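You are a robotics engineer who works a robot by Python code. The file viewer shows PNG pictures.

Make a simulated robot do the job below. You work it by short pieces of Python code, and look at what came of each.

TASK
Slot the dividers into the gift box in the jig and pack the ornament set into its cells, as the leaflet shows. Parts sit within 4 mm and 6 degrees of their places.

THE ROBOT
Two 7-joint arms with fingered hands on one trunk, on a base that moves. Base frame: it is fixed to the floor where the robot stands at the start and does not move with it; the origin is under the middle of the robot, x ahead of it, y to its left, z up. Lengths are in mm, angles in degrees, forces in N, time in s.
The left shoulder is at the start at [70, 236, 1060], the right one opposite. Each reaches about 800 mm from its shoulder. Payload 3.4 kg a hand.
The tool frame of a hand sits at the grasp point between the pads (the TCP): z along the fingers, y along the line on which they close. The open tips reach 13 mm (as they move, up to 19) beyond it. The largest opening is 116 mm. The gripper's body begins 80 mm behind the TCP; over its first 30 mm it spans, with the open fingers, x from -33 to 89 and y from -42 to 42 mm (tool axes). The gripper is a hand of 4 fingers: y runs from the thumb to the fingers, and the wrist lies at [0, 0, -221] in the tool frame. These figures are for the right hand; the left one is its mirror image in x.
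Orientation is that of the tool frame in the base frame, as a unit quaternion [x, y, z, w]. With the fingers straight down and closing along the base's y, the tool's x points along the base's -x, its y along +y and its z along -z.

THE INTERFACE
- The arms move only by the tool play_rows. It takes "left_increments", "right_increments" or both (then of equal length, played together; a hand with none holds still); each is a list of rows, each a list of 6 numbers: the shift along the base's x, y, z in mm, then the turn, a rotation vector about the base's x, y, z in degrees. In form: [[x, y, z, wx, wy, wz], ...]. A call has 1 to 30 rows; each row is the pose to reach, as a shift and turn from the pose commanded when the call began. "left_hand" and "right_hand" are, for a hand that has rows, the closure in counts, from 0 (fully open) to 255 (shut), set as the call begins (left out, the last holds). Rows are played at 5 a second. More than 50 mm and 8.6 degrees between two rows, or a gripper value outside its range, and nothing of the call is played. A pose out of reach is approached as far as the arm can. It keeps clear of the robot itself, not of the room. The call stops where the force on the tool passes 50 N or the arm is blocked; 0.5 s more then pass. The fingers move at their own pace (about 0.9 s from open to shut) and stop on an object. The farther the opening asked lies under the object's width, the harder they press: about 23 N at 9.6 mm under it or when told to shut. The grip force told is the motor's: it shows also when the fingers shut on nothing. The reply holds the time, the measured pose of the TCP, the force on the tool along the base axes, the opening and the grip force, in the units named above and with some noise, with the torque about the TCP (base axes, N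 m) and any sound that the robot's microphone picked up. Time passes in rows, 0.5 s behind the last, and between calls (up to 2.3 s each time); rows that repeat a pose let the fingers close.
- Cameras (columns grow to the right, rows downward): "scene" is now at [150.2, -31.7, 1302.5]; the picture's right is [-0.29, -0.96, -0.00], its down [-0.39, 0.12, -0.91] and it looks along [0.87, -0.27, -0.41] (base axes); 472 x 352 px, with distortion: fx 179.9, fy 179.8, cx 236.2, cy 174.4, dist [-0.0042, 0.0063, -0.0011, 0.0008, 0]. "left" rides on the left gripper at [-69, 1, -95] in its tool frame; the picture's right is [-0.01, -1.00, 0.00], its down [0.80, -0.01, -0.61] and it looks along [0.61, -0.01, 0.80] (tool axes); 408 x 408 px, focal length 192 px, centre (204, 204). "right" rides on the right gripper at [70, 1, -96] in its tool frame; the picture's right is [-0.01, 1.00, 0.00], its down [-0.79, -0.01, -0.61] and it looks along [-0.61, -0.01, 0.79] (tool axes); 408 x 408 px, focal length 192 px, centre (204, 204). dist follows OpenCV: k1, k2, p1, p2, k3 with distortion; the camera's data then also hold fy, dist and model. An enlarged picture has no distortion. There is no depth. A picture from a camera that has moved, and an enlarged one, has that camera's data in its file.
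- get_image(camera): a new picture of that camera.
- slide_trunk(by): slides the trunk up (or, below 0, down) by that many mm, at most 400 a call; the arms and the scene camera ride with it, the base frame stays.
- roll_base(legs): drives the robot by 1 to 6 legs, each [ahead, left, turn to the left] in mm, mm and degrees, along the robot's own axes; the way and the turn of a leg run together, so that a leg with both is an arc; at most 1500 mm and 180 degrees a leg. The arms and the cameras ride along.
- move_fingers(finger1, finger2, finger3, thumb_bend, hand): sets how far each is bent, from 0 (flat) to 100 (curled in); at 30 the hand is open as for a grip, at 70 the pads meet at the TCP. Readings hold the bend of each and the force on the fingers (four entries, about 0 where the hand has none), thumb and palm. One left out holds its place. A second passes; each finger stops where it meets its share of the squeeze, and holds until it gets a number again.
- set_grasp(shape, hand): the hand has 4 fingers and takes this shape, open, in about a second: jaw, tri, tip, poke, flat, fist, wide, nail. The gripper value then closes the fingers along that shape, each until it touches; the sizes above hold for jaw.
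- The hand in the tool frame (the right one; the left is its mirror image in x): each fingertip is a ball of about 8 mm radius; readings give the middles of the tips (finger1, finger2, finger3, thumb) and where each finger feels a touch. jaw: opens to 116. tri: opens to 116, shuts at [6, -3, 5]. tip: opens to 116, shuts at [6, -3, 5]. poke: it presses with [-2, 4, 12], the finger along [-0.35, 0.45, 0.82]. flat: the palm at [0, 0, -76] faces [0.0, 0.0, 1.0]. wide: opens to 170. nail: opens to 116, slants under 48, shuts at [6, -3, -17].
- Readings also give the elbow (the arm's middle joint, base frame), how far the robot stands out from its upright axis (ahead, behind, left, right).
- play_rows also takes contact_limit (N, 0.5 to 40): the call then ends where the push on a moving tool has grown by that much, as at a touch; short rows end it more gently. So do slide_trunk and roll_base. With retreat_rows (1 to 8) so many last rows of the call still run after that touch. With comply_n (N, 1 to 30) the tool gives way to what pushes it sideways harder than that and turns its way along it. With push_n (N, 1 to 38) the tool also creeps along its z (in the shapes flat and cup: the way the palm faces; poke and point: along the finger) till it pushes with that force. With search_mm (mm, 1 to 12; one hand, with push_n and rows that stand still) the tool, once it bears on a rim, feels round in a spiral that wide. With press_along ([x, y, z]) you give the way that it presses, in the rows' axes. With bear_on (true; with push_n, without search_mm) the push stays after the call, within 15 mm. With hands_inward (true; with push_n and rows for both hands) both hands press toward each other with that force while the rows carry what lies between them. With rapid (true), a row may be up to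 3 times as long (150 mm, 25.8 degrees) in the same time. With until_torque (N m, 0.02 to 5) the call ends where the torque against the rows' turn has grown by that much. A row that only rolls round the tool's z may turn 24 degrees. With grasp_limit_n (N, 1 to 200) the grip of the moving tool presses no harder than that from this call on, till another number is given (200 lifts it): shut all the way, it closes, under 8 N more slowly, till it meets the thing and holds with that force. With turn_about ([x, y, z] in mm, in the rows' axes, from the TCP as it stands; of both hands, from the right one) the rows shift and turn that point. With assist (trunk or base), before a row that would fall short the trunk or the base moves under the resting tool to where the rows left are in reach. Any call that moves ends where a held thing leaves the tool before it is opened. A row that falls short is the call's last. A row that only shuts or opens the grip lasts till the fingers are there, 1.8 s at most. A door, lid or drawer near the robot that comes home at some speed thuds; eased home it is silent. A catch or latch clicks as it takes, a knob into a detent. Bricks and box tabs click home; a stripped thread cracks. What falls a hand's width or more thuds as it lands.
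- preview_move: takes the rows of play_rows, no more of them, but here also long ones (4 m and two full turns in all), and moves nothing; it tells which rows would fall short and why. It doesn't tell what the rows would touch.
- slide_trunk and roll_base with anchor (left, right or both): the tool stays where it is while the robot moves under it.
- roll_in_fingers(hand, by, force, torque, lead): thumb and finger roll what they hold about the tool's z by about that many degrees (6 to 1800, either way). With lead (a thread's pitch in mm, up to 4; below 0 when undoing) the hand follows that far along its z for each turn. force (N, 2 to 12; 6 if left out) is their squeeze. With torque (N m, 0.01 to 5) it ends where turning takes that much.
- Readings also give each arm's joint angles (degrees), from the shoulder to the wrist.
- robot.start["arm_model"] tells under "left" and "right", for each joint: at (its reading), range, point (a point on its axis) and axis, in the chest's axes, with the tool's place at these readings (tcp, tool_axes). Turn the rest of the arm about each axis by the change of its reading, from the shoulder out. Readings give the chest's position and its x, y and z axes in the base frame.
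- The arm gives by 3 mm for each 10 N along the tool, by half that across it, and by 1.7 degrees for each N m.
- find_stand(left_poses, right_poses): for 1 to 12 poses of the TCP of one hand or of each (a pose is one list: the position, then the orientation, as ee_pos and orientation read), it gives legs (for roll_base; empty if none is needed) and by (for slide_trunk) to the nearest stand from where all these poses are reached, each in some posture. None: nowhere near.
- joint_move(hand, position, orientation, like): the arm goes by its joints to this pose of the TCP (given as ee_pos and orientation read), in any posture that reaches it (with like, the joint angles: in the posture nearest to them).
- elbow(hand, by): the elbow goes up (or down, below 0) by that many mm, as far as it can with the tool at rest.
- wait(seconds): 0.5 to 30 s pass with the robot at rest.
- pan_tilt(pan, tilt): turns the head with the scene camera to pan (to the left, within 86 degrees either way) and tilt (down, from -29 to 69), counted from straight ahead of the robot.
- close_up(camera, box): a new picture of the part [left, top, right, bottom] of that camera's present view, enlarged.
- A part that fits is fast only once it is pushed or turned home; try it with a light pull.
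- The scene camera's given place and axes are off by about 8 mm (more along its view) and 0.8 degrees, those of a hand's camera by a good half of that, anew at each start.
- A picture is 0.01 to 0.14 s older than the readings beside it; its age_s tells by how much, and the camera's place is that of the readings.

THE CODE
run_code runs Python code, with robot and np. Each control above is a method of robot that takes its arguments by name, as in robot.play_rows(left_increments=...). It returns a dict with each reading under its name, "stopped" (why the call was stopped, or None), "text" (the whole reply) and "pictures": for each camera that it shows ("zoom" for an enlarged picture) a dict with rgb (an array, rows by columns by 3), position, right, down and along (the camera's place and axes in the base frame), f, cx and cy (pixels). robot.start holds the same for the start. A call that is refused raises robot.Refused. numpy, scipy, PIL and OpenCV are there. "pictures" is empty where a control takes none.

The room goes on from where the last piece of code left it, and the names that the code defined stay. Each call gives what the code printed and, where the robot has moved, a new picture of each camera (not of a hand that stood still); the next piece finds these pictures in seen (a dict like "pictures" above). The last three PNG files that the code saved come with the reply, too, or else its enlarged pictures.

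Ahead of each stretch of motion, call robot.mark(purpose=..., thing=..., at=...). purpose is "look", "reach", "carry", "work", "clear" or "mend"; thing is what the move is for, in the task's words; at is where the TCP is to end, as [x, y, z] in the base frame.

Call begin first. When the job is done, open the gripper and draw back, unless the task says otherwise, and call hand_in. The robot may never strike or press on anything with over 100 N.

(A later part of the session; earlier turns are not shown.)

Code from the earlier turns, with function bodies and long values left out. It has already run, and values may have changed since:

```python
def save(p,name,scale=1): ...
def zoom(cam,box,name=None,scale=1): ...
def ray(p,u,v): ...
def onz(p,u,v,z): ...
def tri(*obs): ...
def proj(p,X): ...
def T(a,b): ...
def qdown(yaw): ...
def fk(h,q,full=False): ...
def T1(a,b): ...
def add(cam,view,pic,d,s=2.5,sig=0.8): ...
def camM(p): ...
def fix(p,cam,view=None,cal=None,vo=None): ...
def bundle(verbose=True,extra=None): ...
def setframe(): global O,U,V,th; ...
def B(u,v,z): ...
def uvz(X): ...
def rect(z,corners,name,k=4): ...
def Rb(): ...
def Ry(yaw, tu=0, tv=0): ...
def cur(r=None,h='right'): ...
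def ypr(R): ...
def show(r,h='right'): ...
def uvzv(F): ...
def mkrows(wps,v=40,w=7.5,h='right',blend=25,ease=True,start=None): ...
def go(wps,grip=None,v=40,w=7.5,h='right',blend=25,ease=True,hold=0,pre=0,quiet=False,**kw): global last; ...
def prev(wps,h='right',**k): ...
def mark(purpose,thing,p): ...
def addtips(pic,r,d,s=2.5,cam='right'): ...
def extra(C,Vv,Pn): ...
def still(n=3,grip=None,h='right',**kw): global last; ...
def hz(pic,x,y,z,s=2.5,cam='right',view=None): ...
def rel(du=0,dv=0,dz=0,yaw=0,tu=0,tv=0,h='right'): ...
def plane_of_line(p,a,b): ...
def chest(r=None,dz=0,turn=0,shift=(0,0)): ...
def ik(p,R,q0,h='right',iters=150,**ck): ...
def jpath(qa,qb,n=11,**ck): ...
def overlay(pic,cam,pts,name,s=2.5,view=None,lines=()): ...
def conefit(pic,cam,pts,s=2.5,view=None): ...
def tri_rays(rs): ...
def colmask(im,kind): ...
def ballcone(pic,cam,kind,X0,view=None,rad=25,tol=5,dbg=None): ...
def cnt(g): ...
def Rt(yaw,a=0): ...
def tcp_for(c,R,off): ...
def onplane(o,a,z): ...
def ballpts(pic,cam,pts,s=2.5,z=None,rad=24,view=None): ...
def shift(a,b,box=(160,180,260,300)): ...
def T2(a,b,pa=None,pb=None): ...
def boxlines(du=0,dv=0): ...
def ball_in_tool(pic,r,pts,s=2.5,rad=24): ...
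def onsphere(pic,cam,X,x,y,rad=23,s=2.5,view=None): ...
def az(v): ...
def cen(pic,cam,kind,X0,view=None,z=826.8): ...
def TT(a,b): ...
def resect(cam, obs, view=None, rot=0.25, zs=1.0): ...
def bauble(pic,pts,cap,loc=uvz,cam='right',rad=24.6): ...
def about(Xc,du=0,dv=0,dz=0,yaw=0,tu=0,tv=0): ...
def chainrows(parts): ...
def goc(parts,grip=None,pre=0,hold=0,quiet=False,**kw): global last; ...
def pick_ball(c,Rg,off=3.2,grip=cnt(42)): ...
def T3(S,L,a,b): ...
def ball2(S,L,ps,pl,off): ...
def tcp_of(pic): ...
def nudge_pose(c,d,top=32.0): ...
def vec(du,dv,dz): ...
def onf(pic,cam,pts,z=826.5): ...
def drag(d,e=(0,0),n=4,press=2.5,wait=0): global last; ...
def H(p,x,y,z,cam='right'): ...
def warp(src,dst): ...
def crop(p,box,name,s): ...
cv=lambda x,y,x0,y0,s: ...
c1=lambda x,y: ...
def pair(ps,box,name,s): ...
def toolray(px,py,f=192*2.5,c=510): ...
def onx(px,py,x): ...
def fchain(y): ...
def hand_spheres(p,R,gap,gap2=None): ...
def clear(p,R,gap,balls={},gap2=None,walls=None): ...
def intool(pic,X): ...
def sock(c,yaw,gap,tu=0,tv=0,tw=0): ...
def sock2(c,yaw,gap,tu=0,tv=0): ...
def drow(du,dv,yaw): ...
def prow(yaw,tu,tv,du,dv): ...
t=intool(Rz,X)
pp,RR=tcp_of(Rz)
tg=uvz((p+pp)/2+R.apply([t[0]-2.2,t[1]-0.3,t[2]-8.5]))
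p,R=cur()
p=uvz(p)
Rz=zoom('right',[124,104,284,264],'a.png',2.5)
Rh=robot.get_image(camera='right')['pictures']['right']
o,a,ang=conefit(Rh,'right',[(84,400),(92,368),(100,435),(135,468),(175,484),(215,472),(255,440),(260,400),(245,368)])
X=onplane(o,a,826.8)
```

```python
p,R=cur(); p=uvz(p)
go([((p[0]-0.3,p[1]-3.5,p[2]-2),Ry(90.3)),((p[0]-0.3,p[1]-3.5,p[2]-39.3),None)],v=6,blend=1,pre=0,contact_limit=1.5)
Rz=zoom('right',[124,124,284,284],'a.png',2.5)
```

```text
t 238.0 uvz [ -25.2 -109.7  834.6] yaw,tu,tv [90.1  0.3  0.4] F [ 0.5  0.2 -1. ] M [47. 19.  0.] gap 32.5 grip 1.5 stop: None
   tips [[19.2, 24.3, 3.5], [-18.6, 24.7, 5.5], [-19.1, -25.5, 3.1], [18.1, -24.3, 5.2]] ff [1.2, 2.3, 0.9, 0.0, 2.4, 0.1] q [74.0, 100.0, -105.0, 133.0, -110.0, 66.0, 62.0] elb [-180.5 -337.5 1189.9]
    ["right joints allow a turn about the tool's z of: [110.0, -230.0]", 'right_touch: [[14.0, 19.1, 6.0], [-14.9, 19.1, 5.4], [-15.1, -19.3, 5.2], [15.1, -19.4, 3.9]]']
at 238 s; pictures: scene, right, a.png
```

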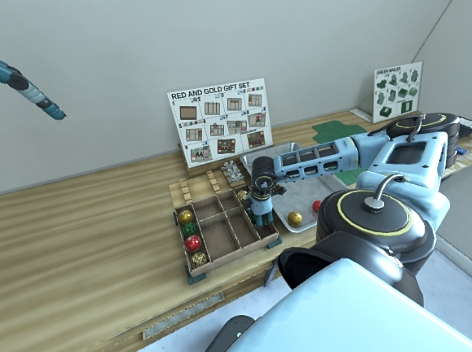

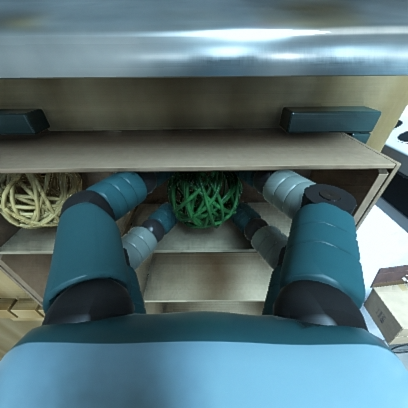

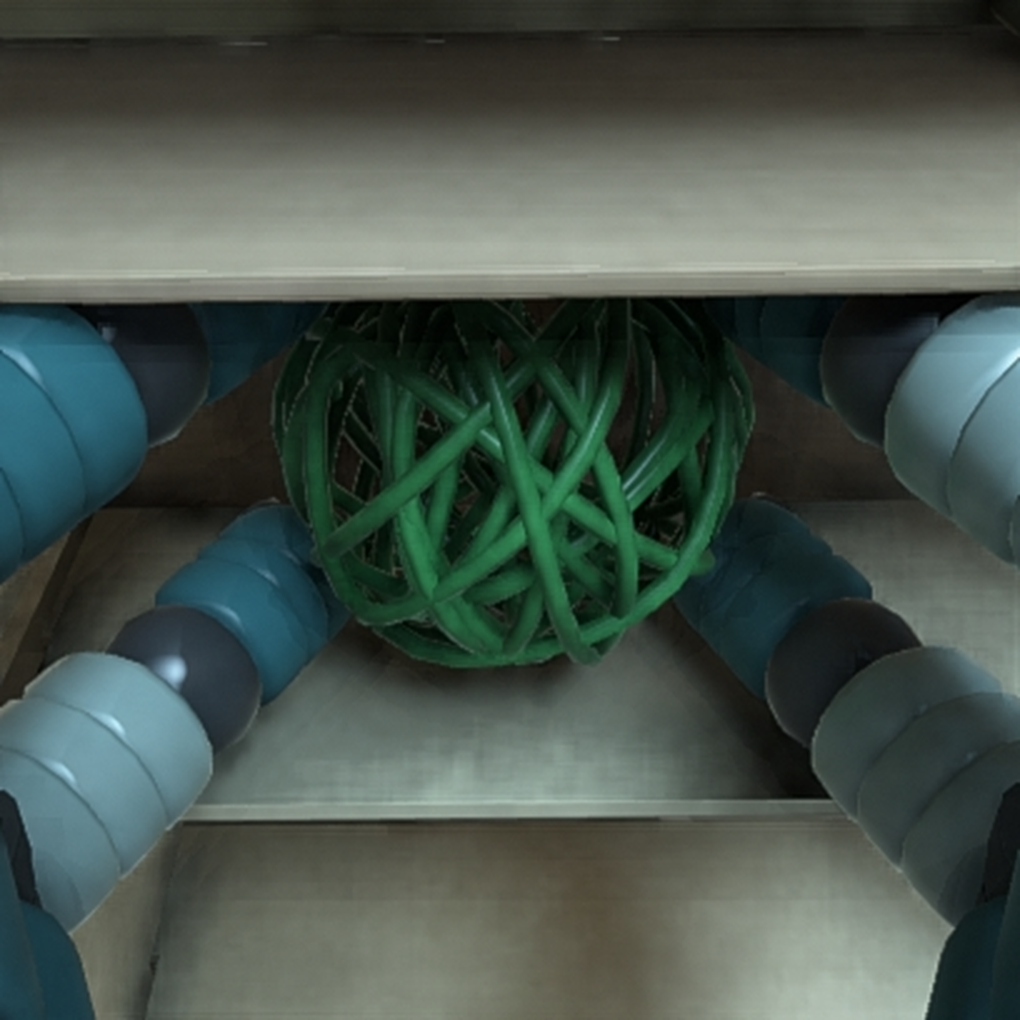

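```python
o,a,ang=conefit(Rz,'right',[(272,415),(292,342),(745,365),(753,420),(735,497),(700,577),(600,652),(500,667),(410,655),(340,607),(290,487)])
X=o+a*24.1/np.sin(ang); print('ball',np.round(uvz(X),1),intool(Rz,X),'tcp',uvz(tcp_of(Rz)[0]))
print('wall inner',H(Rz,10,303,855.2),H(Rz,1010,292,855.2),'d3',H(Rz,200,804,853.8),H(Rz,820,798,853.8),'floor',H(Rz,110,506,803.3),H(Rz,880,500,803.3))
Rh=seen['right']; save(Rh,'a.png',2.5)
```

```text
ball [ -26.8 -110.4  827.8] [ 0.7 -0.3  7.6] tcp [ -27.1 -109.7  835.4]
wall inner [   8.5 -140.3  855.2] [ -61.9 -140.6  855.2] d3 [  4.4 -84.  853.8] [-57.1 -84.4 853.8] floor [ 26.6 -82.9 803.3] [-75.4 -83.2 803.3]
at 238 s; pictures: a.png
```

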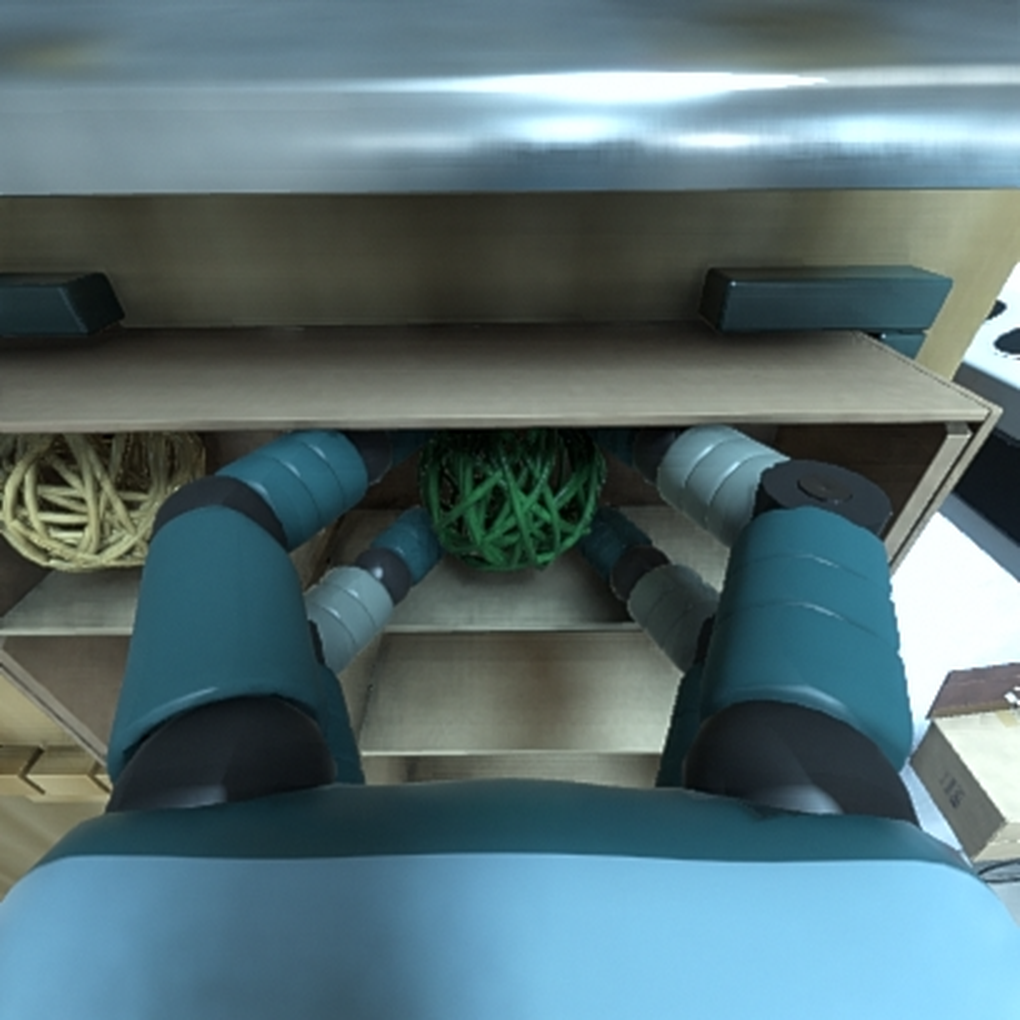

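```python
go([(rel(dv=-0.8,dz=-1.6)[0],None)],hold=1,quiet=True)
mark('clear','green ball for the right column',(-26,-110,885))
still(1,cnt(38))
Rz=zoom('right',[124,124,284,284],'a.png',2.5)
p,R=cur(); p=uvz(p)
go([((p[0],p[1],p[2]+40),None)],v=14,quiet=True)
Rz3=zoom('right',[124,104,284,264],'b.png',2.5); Rh=robot.get_image(camera='right')['pictures']['right']; save(Rh,'c.png',2.5)
```

```text
t 239.7 uvz [ -27.8 -111.7  831.6] yaw,tu,tv [90.1  0.1  0.3] F [-0.3  0.1  1.3] M [-20.  -4.   0.] gap 37.3 grip 0.0 stop: None
   tips [[19.2, 27.4, 4.3], [-18.6, 26.7, 5.2], [-19.1, -27.3, 4.2], [20.0, -26.8, 4.8]] ff [0.1, 0.0, 0.0, 0.0, 0.2, 0.1] q [74.0, 100.0, -105.0, 133.0, -110.0, 66.0, 61.0] elb [-180.5 -337.5 1189.9]
    ["right joints allow a turn about the tool's z of: [110.0, -230.0]", 'right_mean force: [0.07, 0.3, -0.21]']
at 241 s; pictures: scene, right, a.png, b.png, c.png
```

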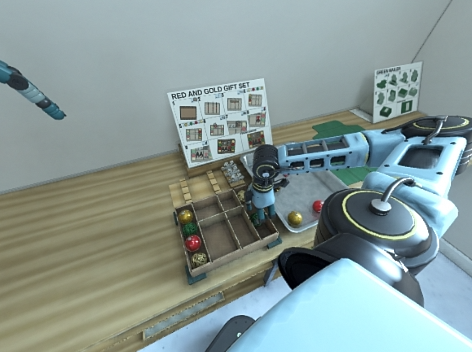

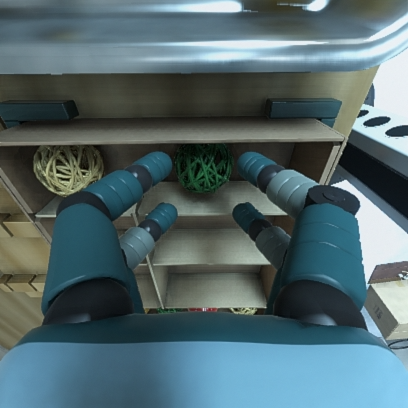

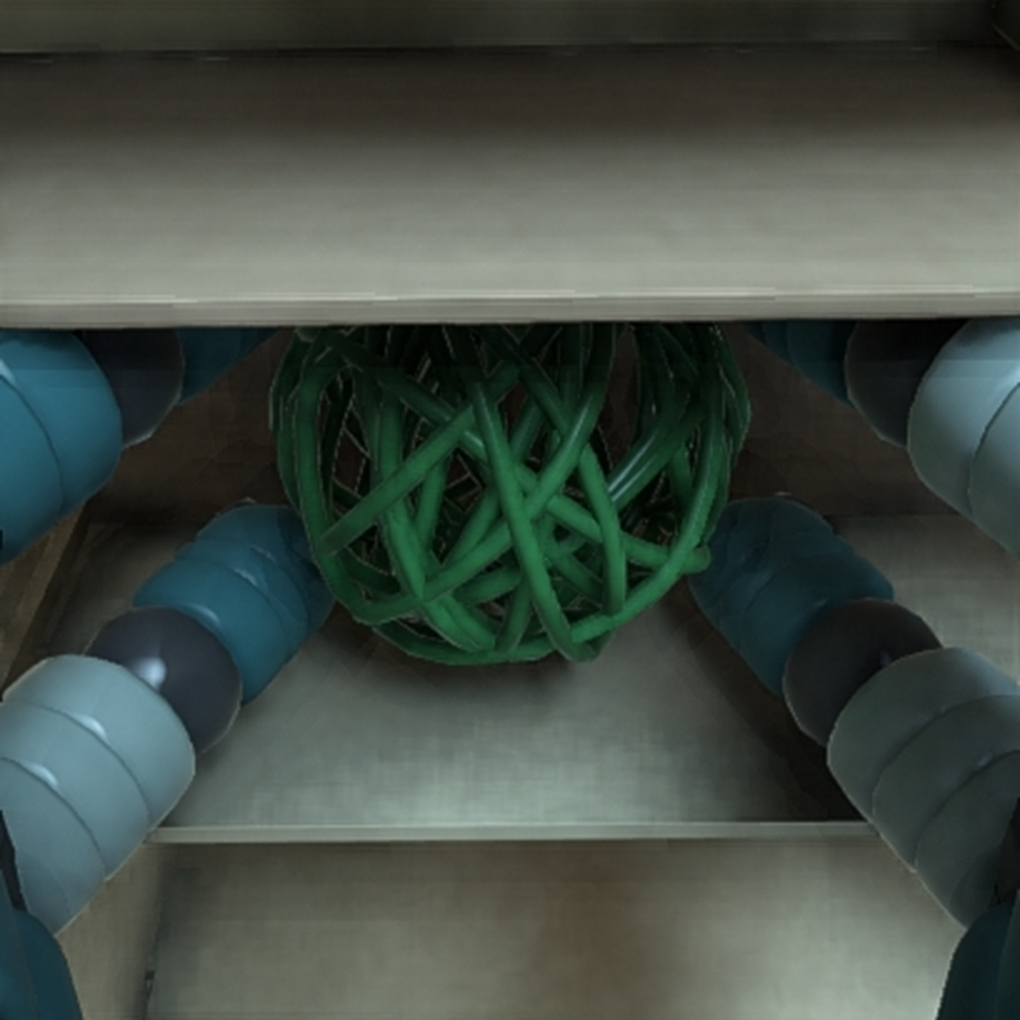

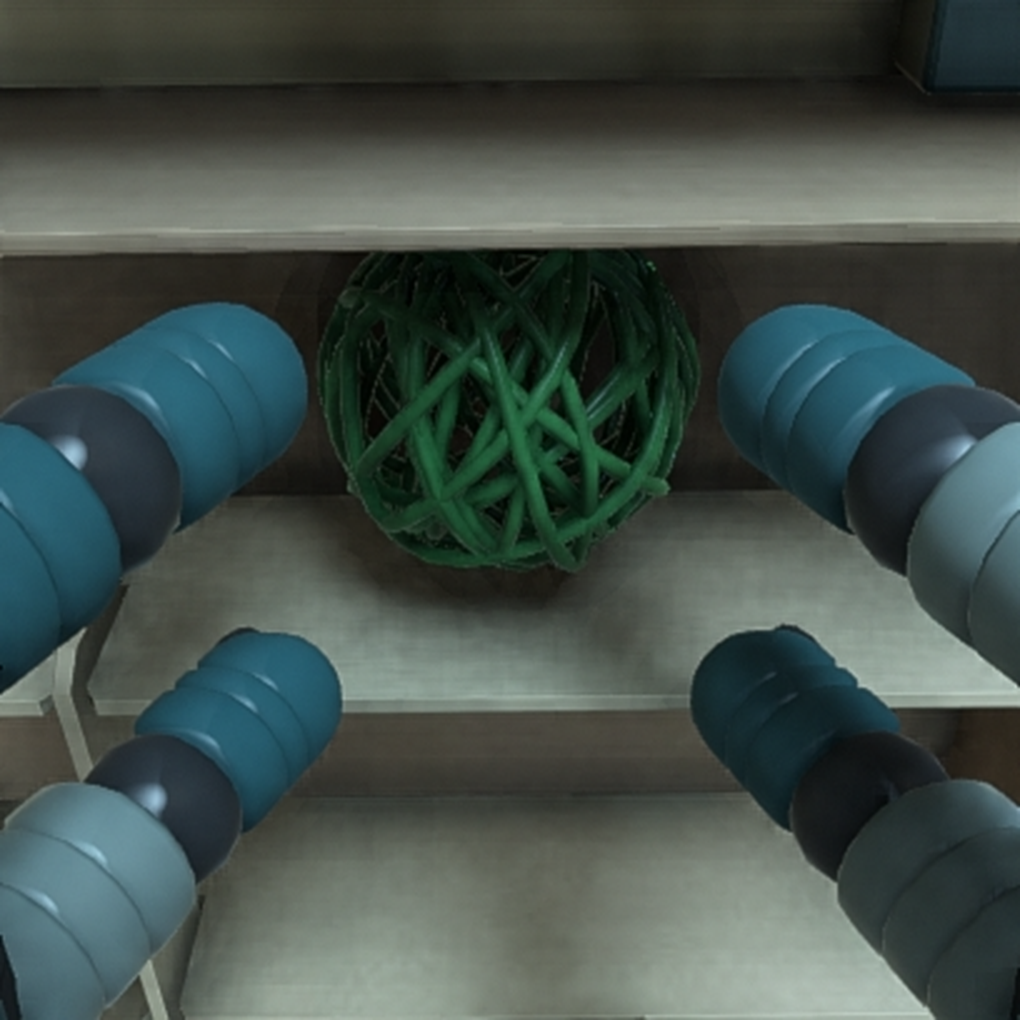

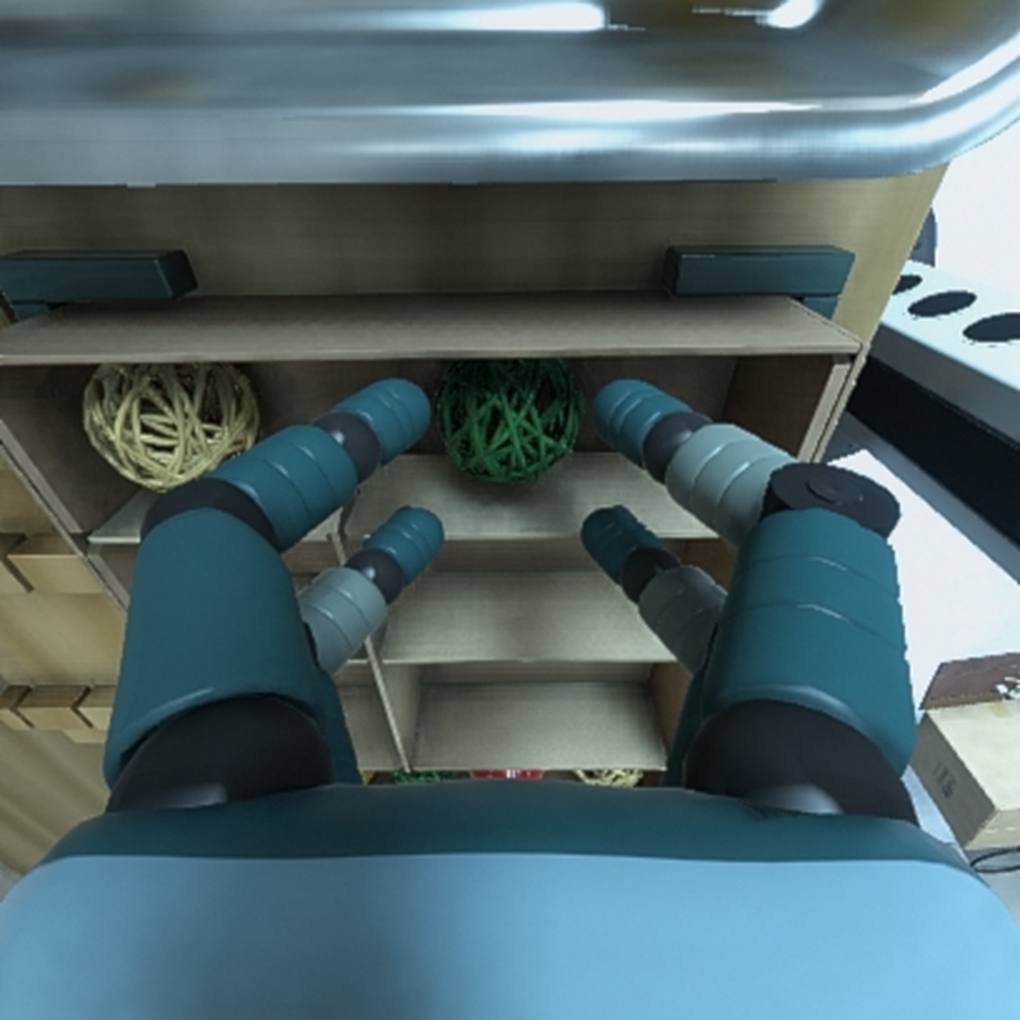

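```python
o,a,ang=conefit(Rz3,'right',[(318,370),(333,315),(368,258),(330,440),(375,525),(430,563),(510,568),(580,555),(650,500),(688,420),(698,365),(685,320),(650,262)])
X=onplane(o,a,826.8); print('green',np.round(uvz(X),1),np.linalg.norm(X-o)*np.sin(ang))
print('wall inner',H(Rz3,10,256,855.2),H(Rz3,1010,242,855.2),'d3',H(Rz3,110,703,853.8),H(Rz3,1000,693,853.8),'cross',H(Rz3,75,745,853.8),'liner',H(Rh,833,362,854.2))
Zt=zoom('right',[118,180,168,230],'a.png',2.5)
Se=zoom('scene',[232,190,262,213],'b.png',2.5)
```

```text
green [ -24.4 -109.3  826.8] 23.804446262421692
wall inner [  23.3 -137.3  855.2] [ -72.9 -138.3  855.2] d3 [ 25.8 -79.2 853.8] [-86.2 -80.6 853.8] cross [ 31.8 -72.1 853.8] liner [-105.3 -136.1  854.2]
at 241 s; pictures: a.png, b.png
```

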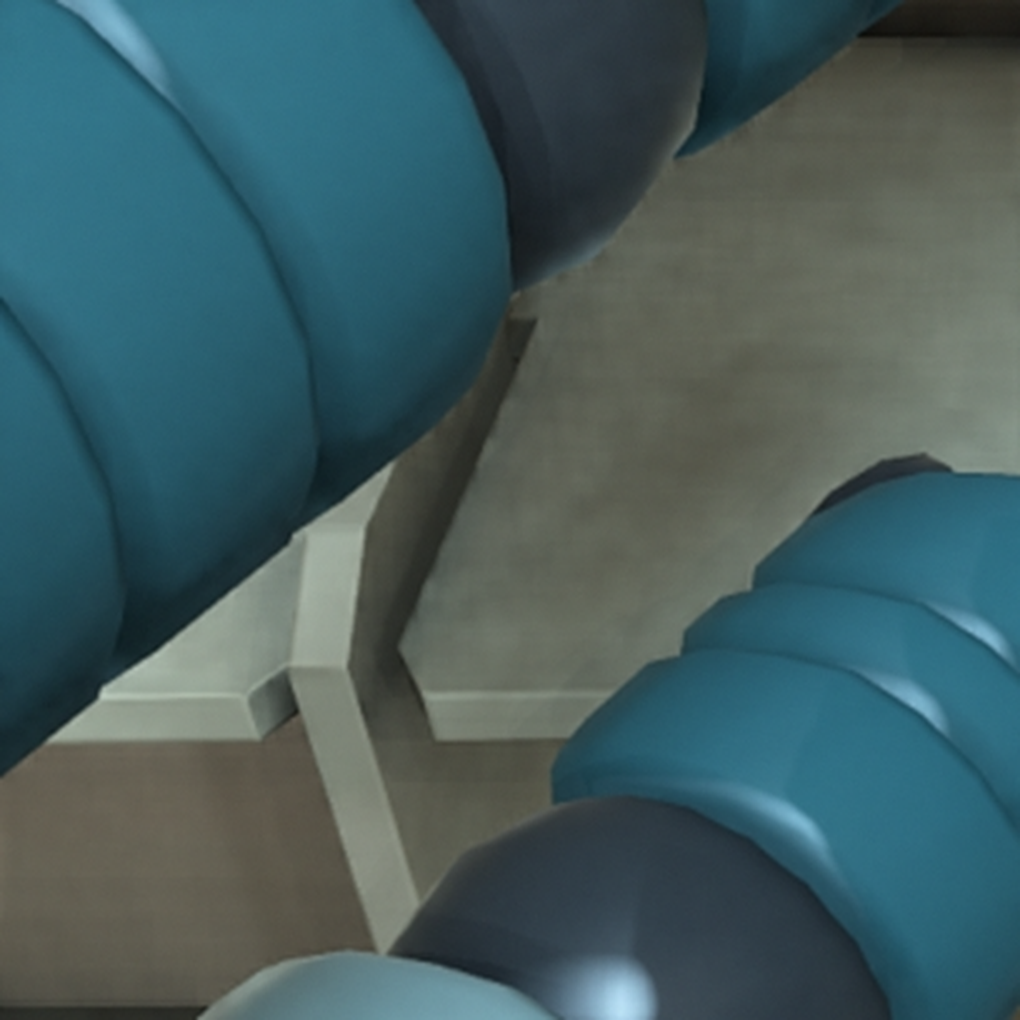

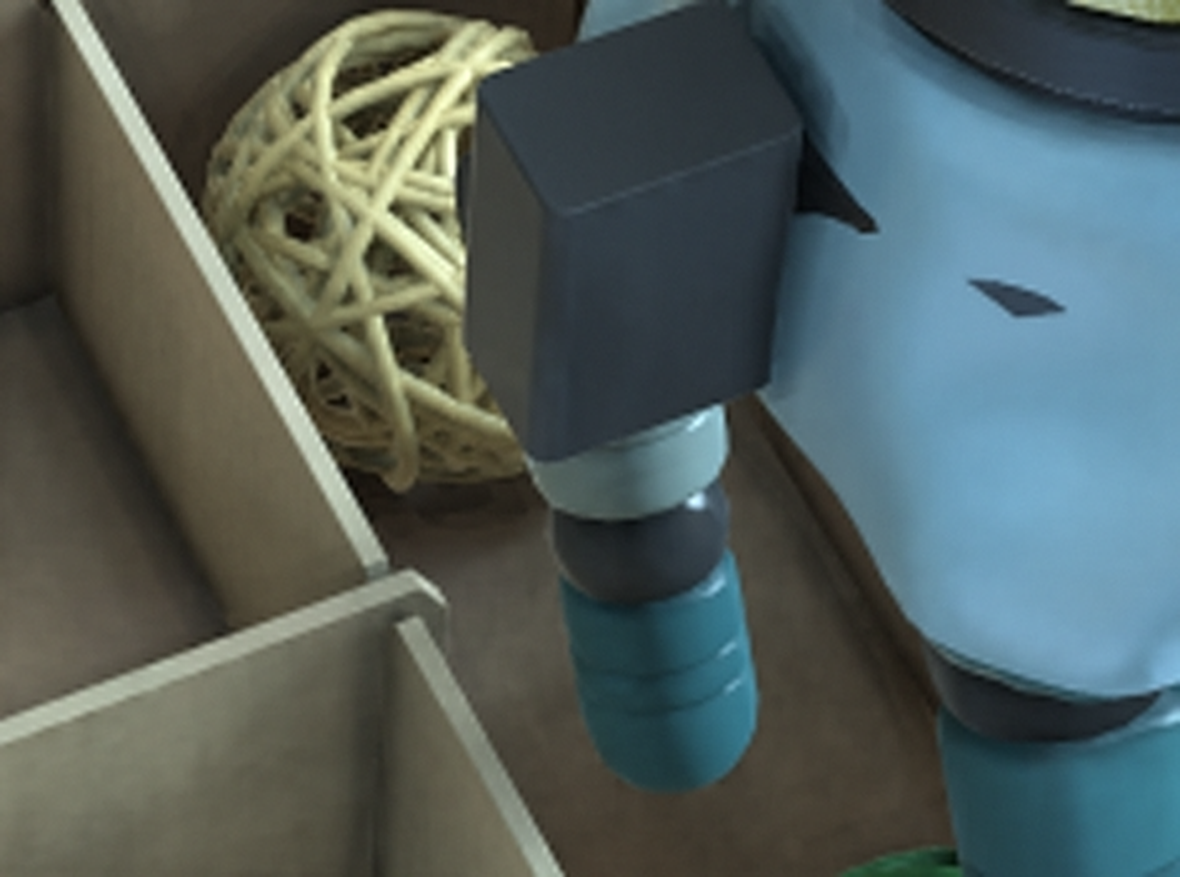

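```python
def onu(pic,x,y,u,cam='right',axis=0):
    o,d=ray(fix(pic,cam),x/2.5,y/2.5); oo=uvz(o); dd=uvzv(d); return np.round(oo+dd*(u-oo[axis])/dd[axis],1)
a=H(Zt,348,667,853.8); print('top corner',a,'d3 near',H(Zt,500,692,853.8),'far',H(Zt,500,739,853.8))
print('chamfer end',onu(Zt,366,525,a[0]),onu(Zt,391,465,a[0]),[H(Zt,366,525,z) for z in (849,850,851)])
```

```text
top corner [ 30.4 -80.9 853.8] d3 near [ 24.7 -79.6 853.8] far [ 25.2 -77.2 853.8]
chamfer end [ 30.4 -84.1 848.9] [ 30.4 -84.3 845.2] [array([ 30.3, -84.2, 849. ]), array([ 29.9, -85. , 850. ]), array([ 29.4, -85.8, 851. ])]
at 241 s; pictures: none, as the robot has not moved
```

```python
p,R=cur(); p=uvz(p)
mark('reach','red bauble for the right column',(-75,-346.7,831))
go([((p[0],p[1]-4,p[2]+14),None),((-25,-170,897),Ry(110)),((-68,-335,892),Ry(158)),((-74.7,-346.7,868),Ry(162))],grip=cnt(41),v=40,blend=12)
Rz=zoom('right',[124,104,284,264],'a.png',2.5)
```

```text
t 244.0 uvz [ -74.9 -346.4  868.8] yaw,tu,tv [162.2   0.2  -0. ] F [ 0.3  0.4 -0.3] M [-15.  28.  10.] gap 40.9 grip 0.1 stop: None
   tips [[19.0, 28.2, 3.7], [-19.0, 28.5, 3.7], [-18.8, -28.1, 4.0], [19.0, -28.7, 5.2]] ff [0.0, 0.0, 0.0, 0.0, 0.1, 0.1] q [78.0, 137.0, -105.0, 118.0, -93.0, 65.0, -67.0] elb [-356.2 -345.9 1220.4]
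    ["right joints allow a turn about the tool's z of: [240.0, -100.0]"]
at 244 s; pictures: scene, right, a.png
```

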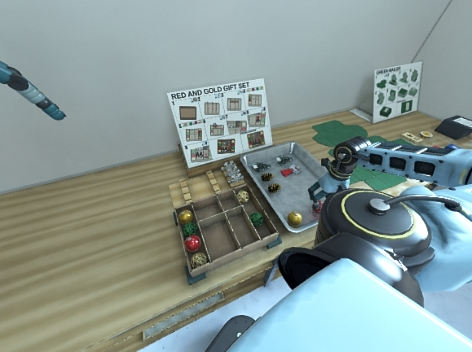

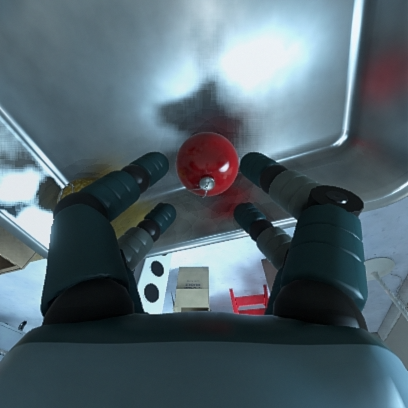

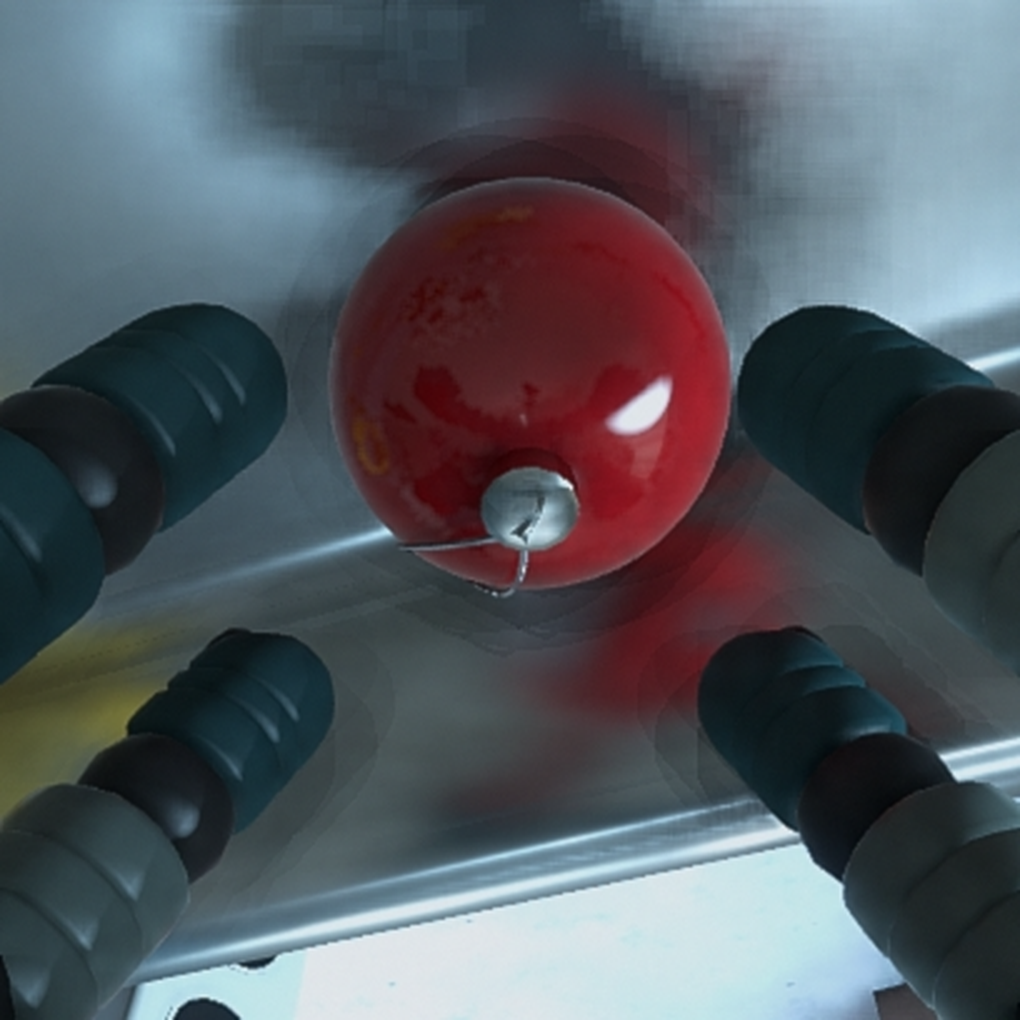

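```python
Xb,d=bauble(Rz,[(331,380),(353,290),(425,208),(530,177),(635,210),(705,285),(731,382),(707,480),(635,557),(540,588),(430,560),(357,480)],(530,508))
t=intool(Rz,Xb); print(t)
p,R=cur(); pp,RR=tcp_of(Rz)
tg=uvz((p+pp)/2+R.apply([t[0]-2.0,t[1]-0.2,t[2]-5.5])); print(tg)
go([((tg[0],tg[1],tg[2]+24),None),(tuple(tg),None)],v=9,blend=3,contact_limit=2.5)
Rz1=zoom('right',[124,124,284,284],'a.png',2.5)
```

```text
ball [ -73.  -348.4  826.3] | on floor [ -72.4 -348.6  827.6] | cap leans toward +u 0.3, +v 0.1 deg
[ 3.2  1.9 42.7]
[ -74.6 -348.   831.7]
t 246.1 uvz [ -74.1 -348.9  831.6] yaw,tu,tv [162.2   0.2  -0. ] F [-0.4 -0.1 -1. ] M [  6. -29.  10.] gap 40.9 grip 0.0 stop: None
   tips [[19.0, 28.2, 3.7], [-19.0, 28.5, 3.7], [-18.8, -28.1, 4.0], [19.0, -28.7, 5.2]] ff [0.0, 0.1, 0.0, 0.1, 0.1, 0.1] q [79.0, 133.0, -112.0, 115.0, -96.0, 59.0, -66.0] elb [-339.9 -350.6 1210.7]
    ["right joints allow a turn about the tool's z of: [240.0, -100.0]"]
at 246 s; pictures: scene, right, a.png
```

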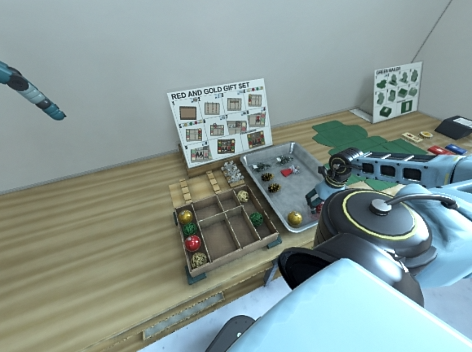

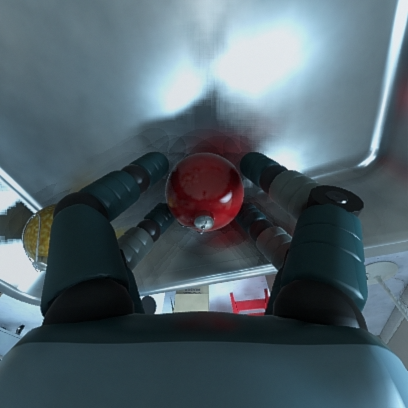

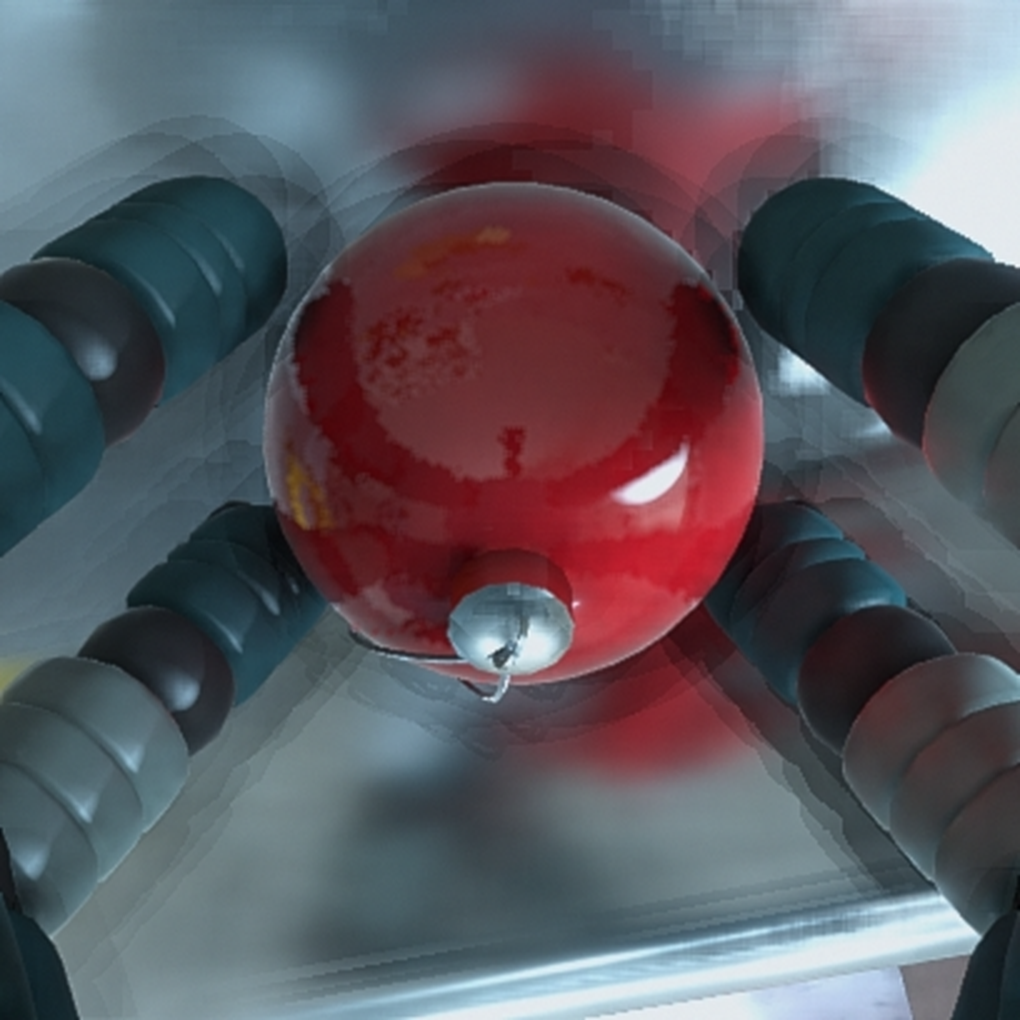

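```python
still(3,255,grasp_limit_n=1.5)
Rz2=zoom('right',[124,124,284,284],'a.png',2.5)
print(robot.preview_move(right_increments=mkrows([((-72,-345,870),None),((-55,-315,903),Ry(180)),((20,-150,903),Ry(280)),((26.8,-112,890),Ry(299.8)),((26.8,-112,875),None)],v=40))['text'])
```

```text
t 247.3 uvz [ -74.2 -348.9  831.7] yaw,tu,tv [162.2   0.2  -0. ] F [ 0.   0.  -0.4] M [-10.  -2. -30.] gap 34.8 grip 1.7 stop: None
   tips [[19.2, 26.3, 3.9], [-18.5, 25.1, 4.5], [-18.6, -24.8, 4.2], [19.5, -24.6, 3.8]] ff [1.5, 1.0, 1.0, 0.0, 1.4, 0.0] q [79.0, 133.0, -112.0, 115.0, -96.0, 59.0, -66.0] elb [-339.9 -350.6 1210.7]
    ["right joints allow a turn about the tool's z of: [240.0, -100.0]", 'right_mean force: [0.29, -0.02, 0.23]', 'right_touch: [[14.5, 22.0, 3.4], [-14.0, 19.4, 4.4], [-13.4, -19.1, 3.6], [15.5, -19.5, 4.3]]']
every row is in reach
right fingertips at the last pose, as now bent (base frame): [[931.0, -313.0, 870.0], [942.0, -349.0, 869.0], [895.0, -365.0, 869.0], [882.0, -329.0, 870.0]]
at 247 s; pictures: scene, right, a.png
```

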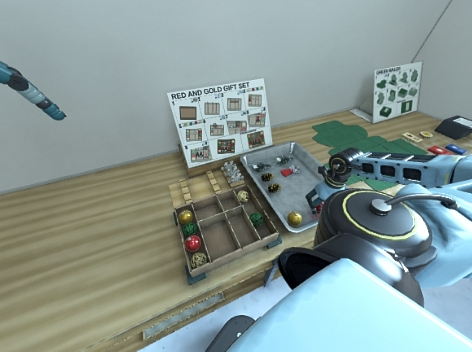

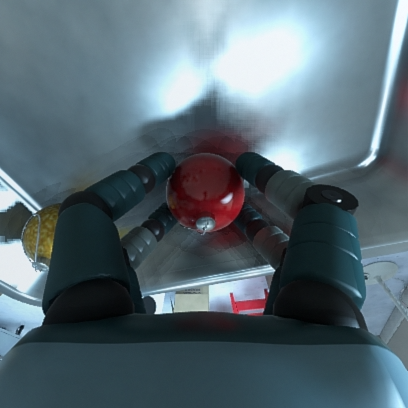

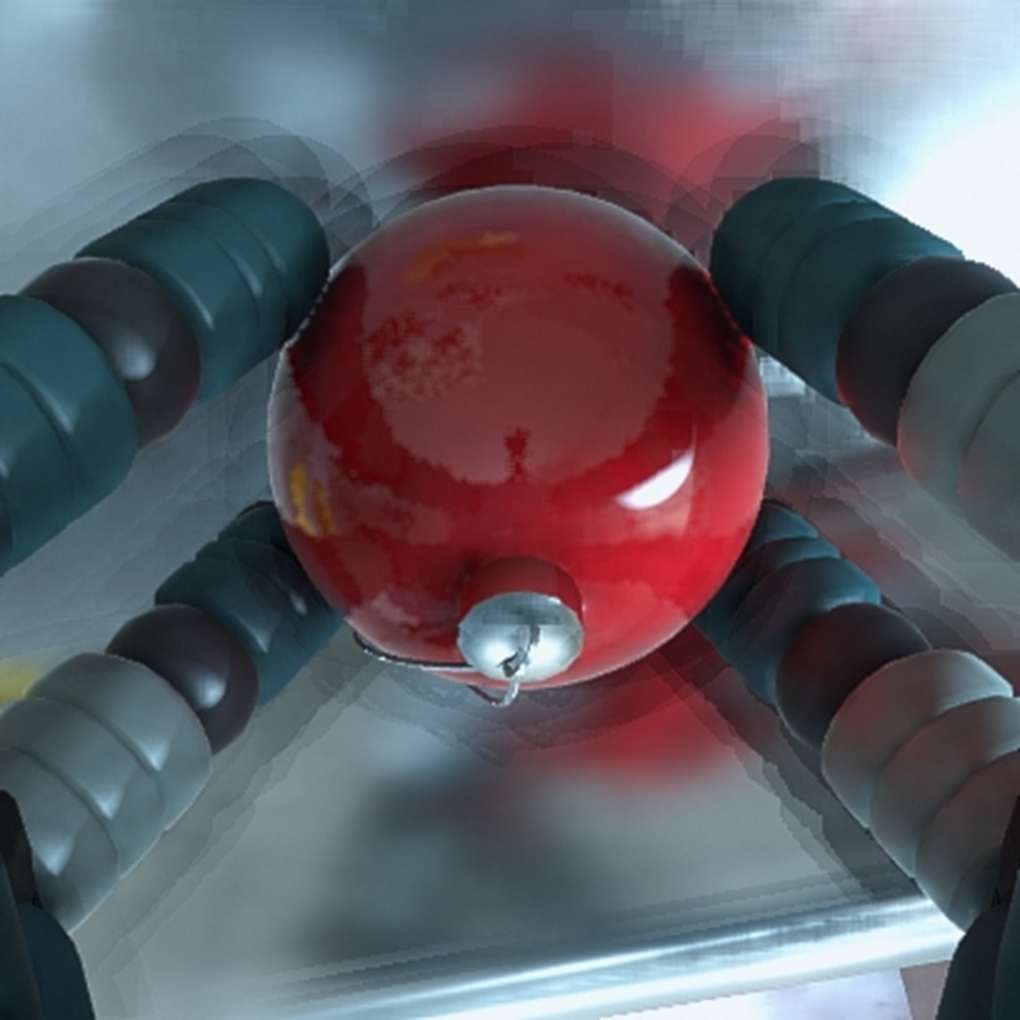

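```python
p,R=cur(); p=uvz(p)
mark('carry','red bauble for the right column',(27.5,-112,873))
go([((p[0]+1,p[1],866),None),((-58,-320,903),Ry(180)),((20,-150,903),Ry(282)),((27.5,-112,892),Ry(299.8)),((27.5,-112,880),None)],v=36,w=8,blend=10)
Rz=zoom('right',[124,124,284,284],'a.png',2.5); Rh=robot.get_image(camera='right')['pictures']['right']; save(Rh,'b.png',2.5)
SB4=[215,175,283,226]; Se=zoom('scene',SB4,'c.png',2.5)
```

```text
t 251.8 uvz [  27.  -110.8  879.3] yaw,tu,tv [-60.4   0.2  -0.2] F [-0.9 -0.2 -0.7] M [  8.  12. -10.] gap 34.7 grip 1.3 stop: None
   tips [[19.2, 26.3, 3.9], [-18.5, 25.1, 4.5], [-19.7, -24.8, 4.8], [19.5, -24.6, 3.8]] ff [1.4, 1.1, 1.1, 0.0, 1.4, 0.0] q [71.0, 97.0, -90.0, 126.0, -99.0, 74.0, -155.0] elb [-166.3 -330.6 1186.3]
    ["right joints allow a turn about the tool's z of: [320.0, -10.0]", 'right_touch: [[15.1, 19.5, 4.6], [-14.7, 19.9, 3.4], [-14.4, -19.2, 3.9], [14.6, -18.2, 4.5]]']
at 252 s; pictures: scene, right, a.png, b.png, c.png
```

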